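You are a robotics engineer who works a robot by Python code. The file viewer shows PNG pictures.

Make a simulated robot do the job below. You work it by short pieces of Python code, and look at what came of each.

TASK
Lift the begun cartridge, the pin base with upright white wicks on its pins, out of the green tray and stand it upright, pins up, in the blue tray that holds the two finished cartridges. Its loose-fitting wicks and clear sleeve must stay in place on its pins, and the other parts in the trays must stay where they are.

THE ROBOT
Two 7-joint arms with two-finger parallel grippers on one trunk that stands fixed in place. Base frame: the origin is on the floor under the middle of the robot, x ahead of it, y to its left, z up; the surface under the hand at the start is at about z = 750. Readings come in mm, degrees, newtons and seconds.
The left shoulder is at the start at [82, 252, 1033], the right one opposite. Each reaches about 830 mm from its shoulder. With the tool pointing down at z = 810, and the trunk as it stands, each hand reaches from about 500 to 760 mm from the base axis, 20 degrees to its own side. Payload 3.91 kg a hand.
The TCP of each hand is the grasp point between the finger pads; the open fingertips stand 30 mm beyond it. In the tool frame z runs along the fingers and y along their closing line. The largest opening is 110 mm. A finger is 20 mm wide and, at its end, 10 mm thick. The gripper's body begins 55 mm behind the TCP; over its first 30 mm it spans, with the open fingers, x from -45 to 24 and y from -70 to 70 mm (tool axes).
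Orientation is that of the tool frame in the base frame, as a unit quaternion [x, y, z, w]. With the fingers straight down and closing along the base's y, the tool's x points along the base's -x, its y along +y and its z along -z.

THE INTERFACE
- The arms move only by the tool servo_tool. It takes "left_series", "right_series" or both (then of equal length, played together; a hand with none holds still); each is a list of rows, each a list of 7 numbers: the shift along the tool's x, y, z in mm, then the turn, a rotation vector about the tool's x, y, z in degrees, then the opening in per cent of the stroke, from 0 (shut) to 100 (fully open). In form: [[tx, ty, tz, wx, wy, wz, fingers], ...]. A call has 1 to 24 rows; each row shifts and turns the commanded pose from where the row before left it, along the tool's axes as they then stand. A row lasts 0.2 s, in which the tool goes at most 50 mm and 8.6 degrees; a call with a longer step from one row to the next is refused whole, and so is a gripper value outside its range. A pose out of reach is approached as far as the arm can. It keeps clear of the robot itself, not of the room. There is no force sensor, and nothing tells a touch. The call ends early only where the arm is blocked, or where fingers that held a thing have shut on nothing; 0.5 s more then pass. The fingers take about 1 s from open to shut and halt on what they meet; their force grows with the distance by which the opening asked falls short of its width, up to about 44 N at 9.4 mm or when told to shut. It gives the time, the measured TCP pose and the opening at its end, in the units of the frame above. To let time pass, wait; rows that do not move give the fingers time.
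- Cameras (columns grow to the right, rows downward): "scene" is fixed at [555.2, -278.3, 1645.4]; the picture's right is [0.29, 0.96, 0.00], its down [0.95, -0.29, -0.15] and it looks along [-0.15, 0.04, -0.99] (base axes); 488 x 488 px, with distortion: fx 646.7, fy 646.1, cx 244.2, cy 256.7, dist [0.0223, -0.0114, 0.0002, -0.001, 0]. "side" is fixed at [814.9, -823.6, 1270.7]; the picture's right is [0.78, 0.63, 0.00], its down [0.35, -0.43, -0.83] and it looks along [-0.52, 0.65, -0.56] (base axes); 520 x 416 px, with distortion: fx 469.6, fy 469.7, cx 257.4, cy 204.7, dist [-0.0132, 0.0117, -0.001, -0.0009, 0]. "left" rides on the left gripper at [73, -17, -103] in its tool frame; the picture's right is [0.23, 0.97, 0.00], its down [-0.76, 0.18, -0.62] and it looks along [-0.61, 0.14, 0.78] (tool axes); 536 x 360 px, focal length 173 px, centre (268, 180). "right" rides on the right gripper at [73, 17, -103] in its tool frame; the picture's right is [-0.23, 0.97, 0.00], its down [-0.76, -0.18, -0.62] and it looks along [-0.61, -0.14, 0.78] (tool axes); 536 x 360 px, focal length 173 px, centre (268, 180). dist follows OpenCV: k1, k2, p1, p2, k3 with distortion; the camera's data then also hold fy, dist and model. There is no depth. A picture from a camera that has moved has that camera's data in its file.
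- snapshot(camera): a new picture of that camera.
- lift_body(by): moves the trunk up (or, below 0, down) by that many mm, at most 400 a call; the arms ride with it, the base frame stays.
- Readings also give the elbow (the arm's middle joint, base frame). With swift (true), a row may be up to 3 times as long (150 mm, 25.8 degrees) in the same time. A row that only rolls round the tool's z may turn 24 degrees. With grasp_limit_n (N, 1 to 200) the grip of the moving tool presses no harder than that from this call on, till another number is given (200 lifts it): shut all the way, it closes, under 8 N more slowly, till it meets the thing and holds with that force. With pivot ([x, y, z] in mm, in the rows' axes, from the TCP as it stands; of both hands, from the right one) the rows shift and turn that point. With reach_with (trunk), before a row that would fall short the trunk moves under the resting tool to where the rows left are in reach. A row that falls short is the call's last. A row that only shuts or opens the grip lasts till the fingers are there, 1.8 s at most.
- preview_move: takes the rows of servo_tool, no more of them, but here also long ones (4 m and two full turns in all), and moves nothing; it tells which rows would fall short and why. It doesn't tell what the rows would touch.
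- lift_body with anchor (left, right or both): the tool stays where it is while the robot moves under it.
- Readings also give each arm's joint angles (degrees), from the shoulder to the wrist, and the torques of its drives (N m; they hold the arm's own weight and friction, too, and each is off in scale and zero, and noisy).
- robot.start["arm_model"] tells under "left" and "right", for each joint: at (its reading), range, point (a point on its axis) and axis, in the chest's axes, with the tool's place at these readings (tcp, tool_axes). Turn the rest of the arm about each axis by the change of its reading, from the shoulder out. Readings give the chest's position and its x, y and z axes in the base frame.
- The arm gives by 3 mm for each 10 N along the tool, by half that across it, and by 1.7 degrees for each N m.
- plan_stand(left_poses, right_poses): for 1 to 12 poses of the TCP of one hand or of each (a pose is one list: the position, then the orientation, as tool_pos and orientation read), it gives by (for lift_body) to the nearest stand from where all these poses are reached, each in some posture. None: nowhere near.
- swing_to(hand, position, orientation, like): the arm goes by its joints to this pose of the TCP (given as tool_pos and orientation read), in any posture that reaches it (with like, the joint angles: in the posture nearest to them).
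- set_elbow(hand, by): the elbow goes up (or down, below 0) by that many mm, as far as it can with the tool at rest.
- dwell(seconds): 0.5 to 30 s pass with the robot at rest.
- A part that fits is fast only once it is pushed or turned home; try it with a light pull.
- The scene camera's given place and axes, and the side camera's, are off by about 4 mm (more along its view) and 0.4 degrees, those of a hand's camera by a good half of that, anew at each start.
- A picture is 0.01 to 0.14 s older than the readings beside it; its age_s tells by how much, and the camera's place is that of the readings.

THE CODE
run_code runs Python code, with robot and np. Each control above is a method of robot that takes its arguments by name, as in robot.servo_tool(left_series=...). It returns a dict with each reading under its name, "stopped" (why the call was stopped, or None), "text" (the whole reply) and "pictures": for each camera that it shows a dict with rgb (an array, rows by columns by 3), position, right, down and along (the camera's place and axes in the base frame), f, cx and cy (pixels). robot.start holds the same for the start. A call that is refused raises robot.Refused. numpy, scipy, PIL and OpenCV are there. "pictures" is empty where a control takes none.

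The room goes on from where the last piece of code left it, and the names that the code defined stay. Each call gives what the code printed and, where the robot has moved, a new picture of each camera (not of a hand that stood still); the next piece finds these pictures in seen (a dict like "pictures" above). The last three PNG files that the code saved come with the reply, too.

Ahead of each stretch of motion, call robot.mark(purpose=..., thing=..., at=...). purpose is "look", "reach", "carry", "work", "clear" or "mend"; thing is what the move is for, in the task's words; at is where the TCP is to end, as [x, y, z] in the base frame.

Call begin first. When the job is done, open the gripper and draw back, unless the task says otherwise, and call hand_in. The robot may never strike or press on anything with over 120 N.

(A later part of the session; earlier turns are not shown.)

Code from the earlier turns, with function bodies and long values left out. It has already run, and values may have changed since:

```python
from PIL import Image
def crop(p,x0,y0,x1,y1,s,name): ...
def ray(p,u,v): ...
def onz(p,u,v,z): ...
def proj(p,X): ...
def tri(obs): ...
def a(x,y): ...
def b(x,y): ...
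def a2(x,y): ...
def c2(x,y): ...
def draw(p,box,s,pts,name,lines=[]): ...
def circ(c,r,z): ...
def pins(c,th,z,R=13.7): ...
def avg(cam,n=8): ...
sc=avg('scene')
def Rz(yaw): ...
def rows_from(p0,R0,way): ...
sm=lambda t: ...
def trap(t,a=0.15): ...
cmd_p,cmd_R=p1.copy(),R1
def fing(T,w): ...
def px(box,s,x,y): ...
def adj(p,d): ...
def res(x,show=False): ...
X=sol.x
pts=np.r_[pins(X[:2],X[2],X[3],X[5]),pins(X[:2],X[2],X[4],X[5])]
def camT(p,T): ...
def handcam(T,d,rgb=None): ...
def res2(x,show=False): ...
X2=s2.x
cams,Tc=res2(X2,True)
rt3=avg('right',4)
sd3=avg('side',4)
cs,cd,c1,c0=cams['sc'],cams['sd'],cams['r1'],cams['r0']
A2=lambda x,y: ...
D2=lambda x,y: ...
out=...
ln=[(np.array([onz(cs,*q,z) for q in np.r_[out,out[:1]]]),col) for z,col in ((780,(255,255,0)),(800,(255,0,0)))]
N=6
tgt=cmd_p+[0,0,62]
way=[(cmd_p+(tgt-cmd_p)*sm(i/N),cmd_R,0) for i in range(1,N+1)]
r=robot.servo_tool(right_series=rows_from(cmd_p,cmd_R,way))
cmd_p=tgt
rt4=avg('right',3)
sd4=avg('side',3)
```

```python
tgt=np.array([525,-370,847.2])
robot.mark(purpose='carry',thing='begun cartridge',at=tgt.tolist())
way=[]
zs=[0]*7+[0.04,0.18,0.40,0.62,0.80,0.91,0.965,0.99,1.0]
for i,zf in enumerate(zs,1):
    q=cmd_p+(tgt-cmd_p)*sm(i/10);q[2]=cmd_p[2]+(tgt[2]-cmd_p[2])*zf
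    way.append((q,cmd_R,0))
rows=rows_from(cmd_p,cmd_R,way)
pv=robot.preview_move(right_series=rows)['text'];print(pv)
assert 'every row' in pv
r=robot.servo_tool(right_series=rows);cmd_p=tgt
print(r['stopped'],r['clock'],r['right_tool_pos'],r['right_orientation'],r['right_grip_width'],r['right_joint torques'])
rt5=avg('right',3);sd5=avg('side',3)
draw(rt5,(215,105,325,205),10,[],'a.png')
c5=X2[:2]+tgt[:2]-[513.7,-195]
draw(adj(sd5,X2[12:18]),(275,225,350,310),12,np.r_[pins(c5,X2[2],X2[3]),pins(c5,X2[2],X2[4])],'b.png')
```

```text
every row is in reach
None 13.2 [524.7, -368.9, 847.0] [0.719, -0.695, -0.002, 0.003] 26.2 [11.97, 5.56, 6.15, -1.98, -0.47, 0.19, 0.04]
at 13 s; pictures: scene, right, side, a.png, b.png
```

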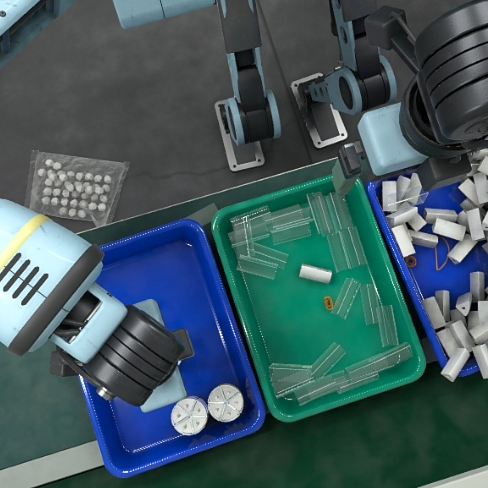

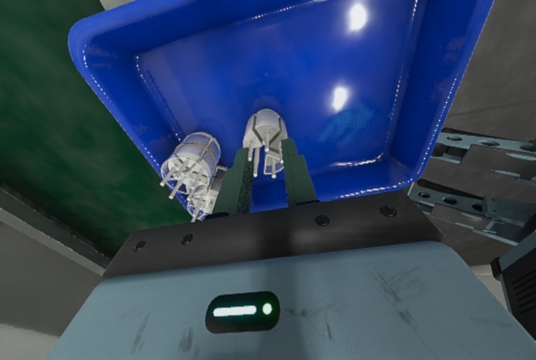

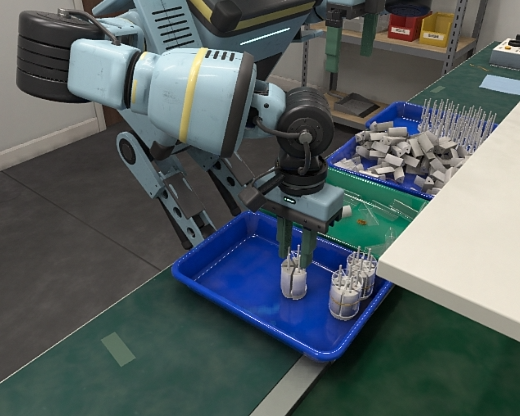

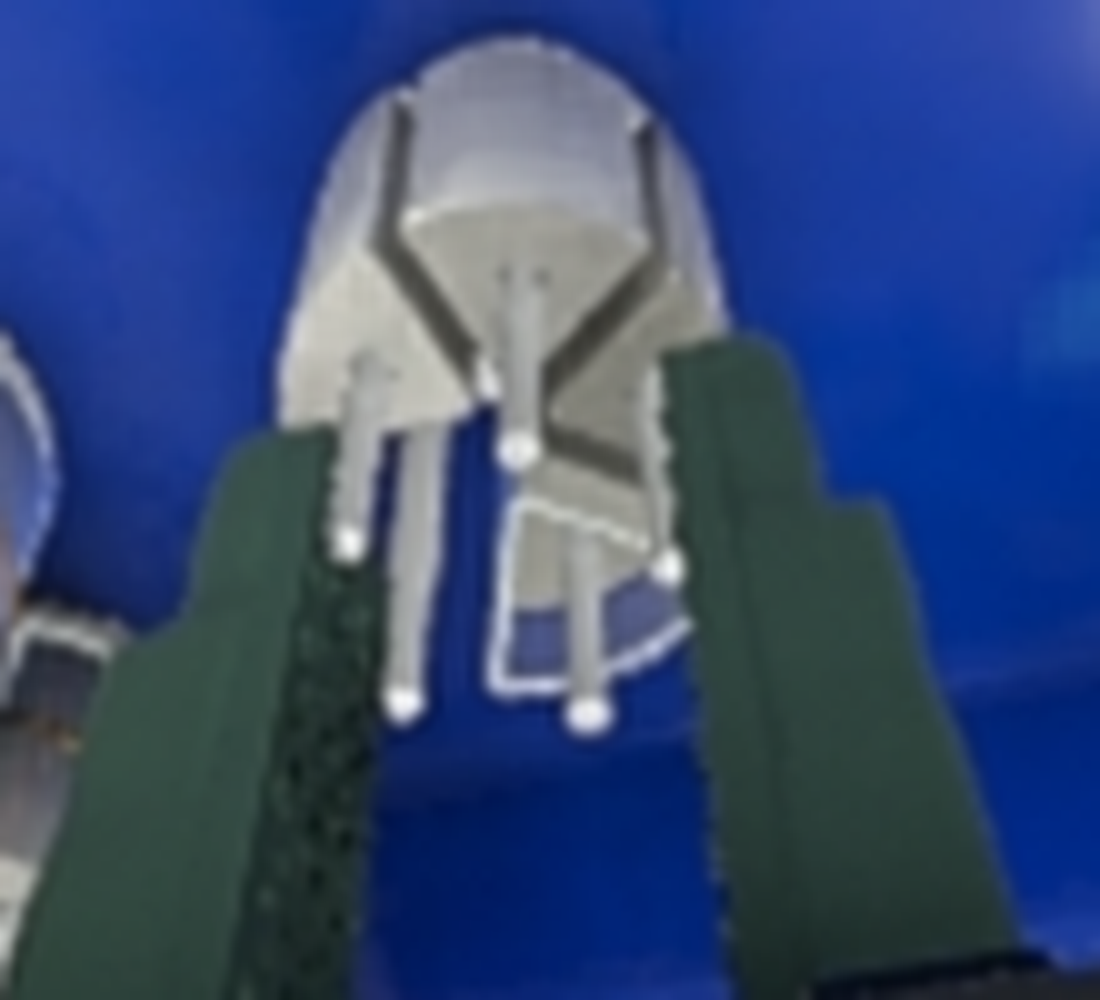

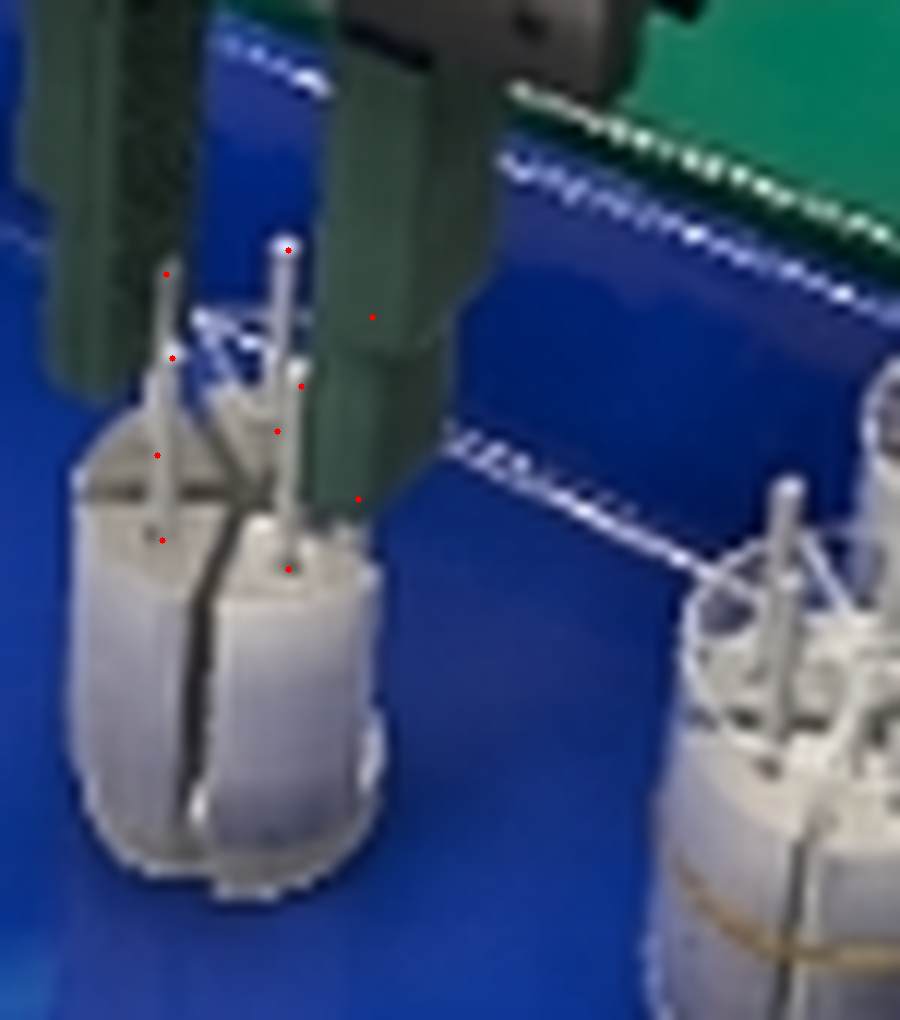

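```python
tgt=np.array([505,-385,965.])
robot.mark(purpose='clear',thing='begun cartridge',at=tgt.tolist())
r=robot.servo_tool(right_series=[[0,0,0,0,0,0,50]])
print(r['stopped'],r['right_grip_width'])
assert r['right_grip_width']>48
rt6=avg('right',2);draw(rt6,(215,105,325,205),10,[],'c.png')
N=7;way=[]
for i in range(1,N+1):
    q=cmd_p+(tgt-cmd_p)*sm((i-3)/4);q[2]=cmd_p[2]+(tgt[2]-cmd_p[2])*sm(i/N)
    way.append((q,cmd_R,50+50*sm((i-2)/4)))
r=robot.servo_tool(right_series=rows_from(cmd_p,cmd_R,way),grasp_limit_n=200);cmd_p=tgt
print(r['stopped'],r['clock'],r['right_tool_pos'],r['right_grip_width'])
rt7=avg('right',3);sd7=avg('side',3);sc7=avg('scene',4)
draw(sd7,(265,225,390,330),8,[],'a.png')
d=np.abs(sc7['rgb'].astype(float)-sc['rgb'].astype(float)).clip(0,80)*3
Image.fromarray(d.astype(np.uint8)).resize((976,976)).save('b.png')
```

```text
None 55.2
None 15.8 [503.4, -382.8, 963.5] 110.1
at 16 s; pictures: scene, right, side, c.png, a.png, b.png
```

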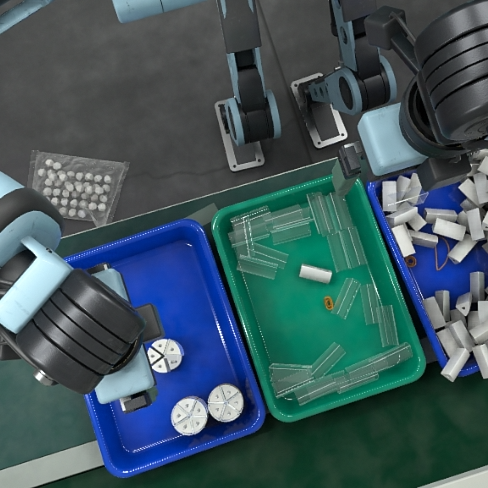

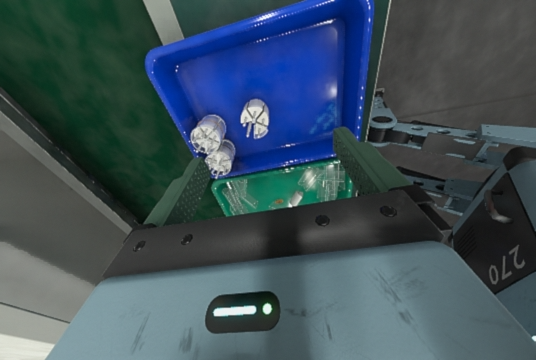

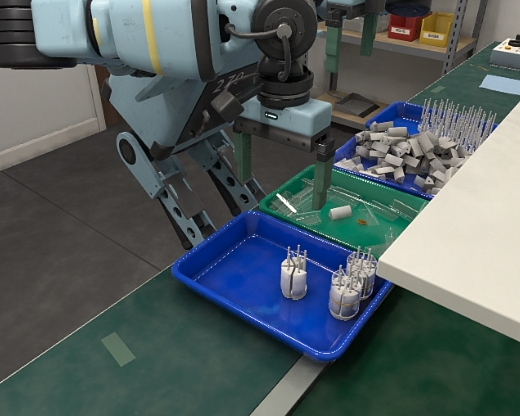

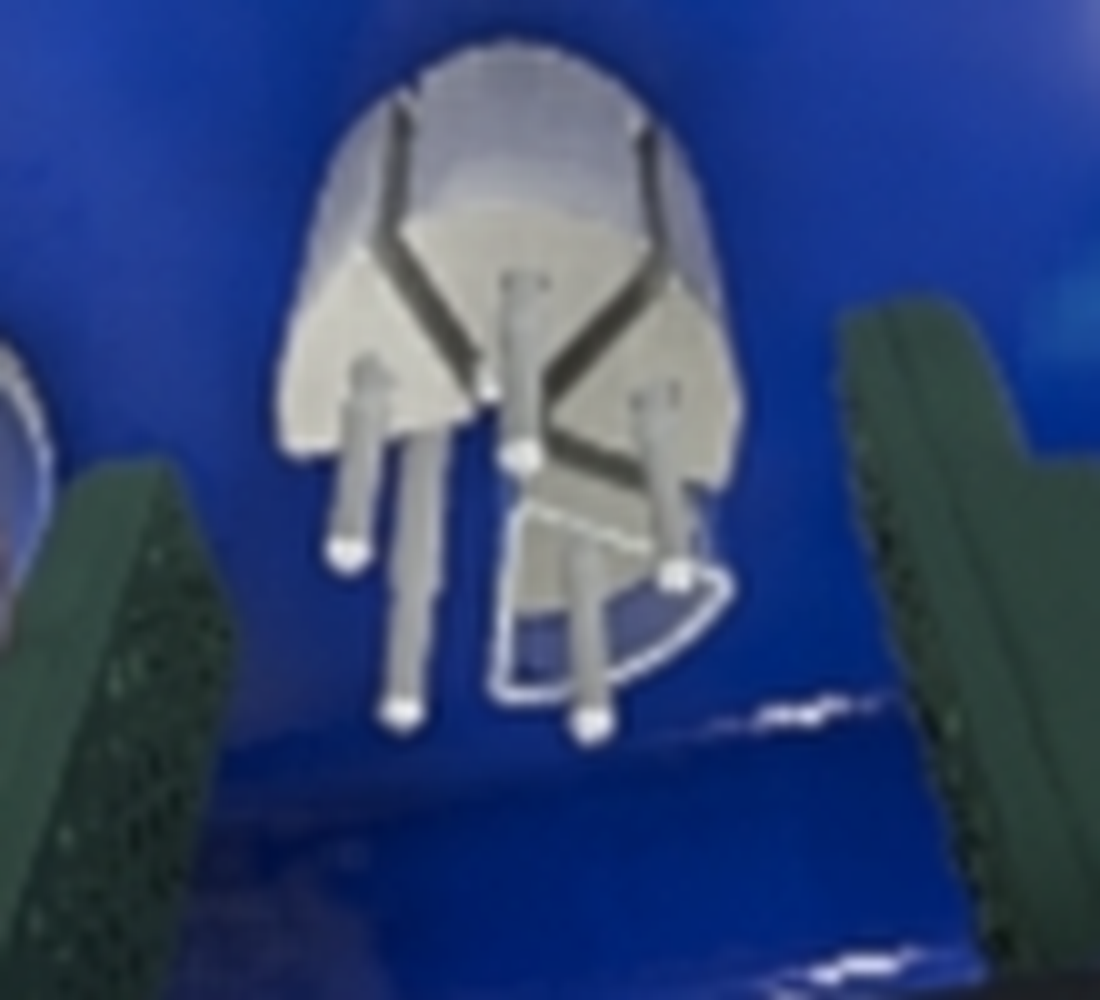

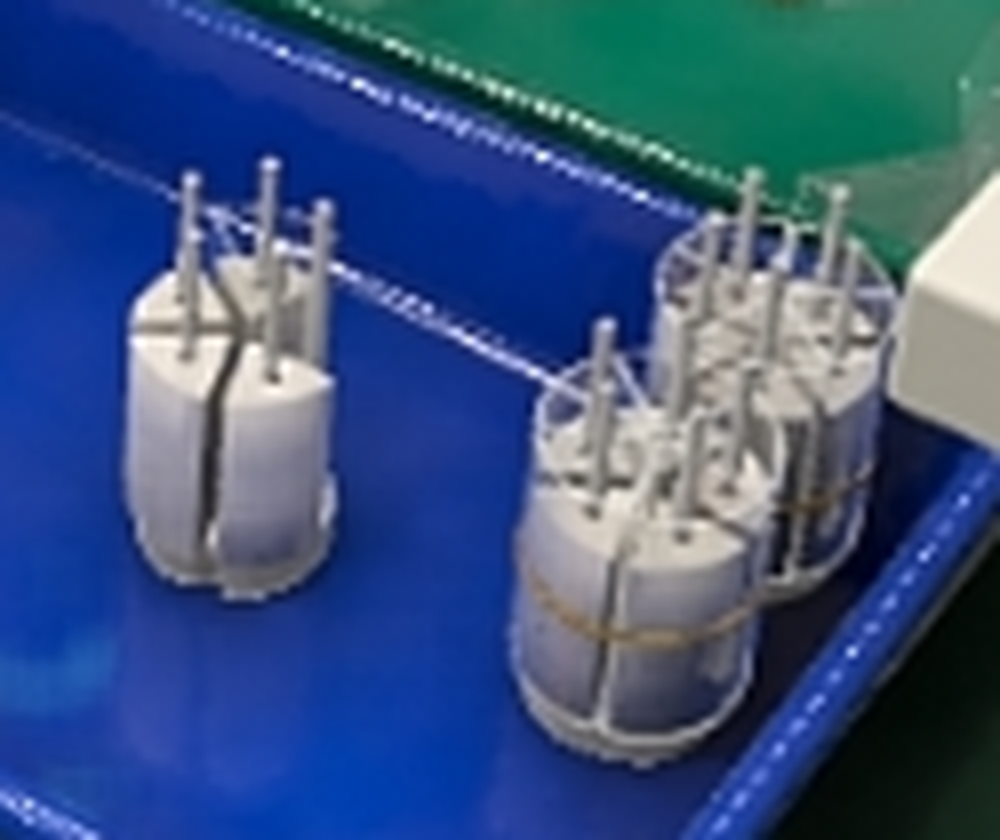

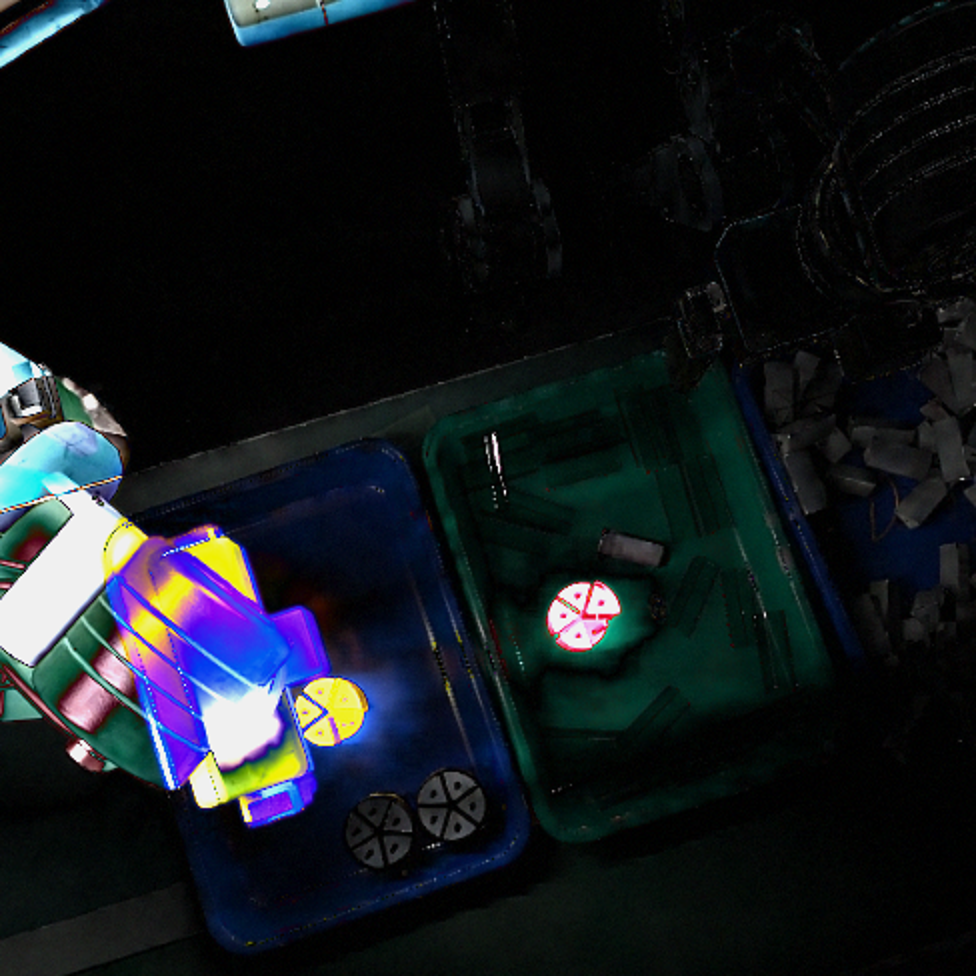

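Request:
hand_in()

```text
Handed in.
```

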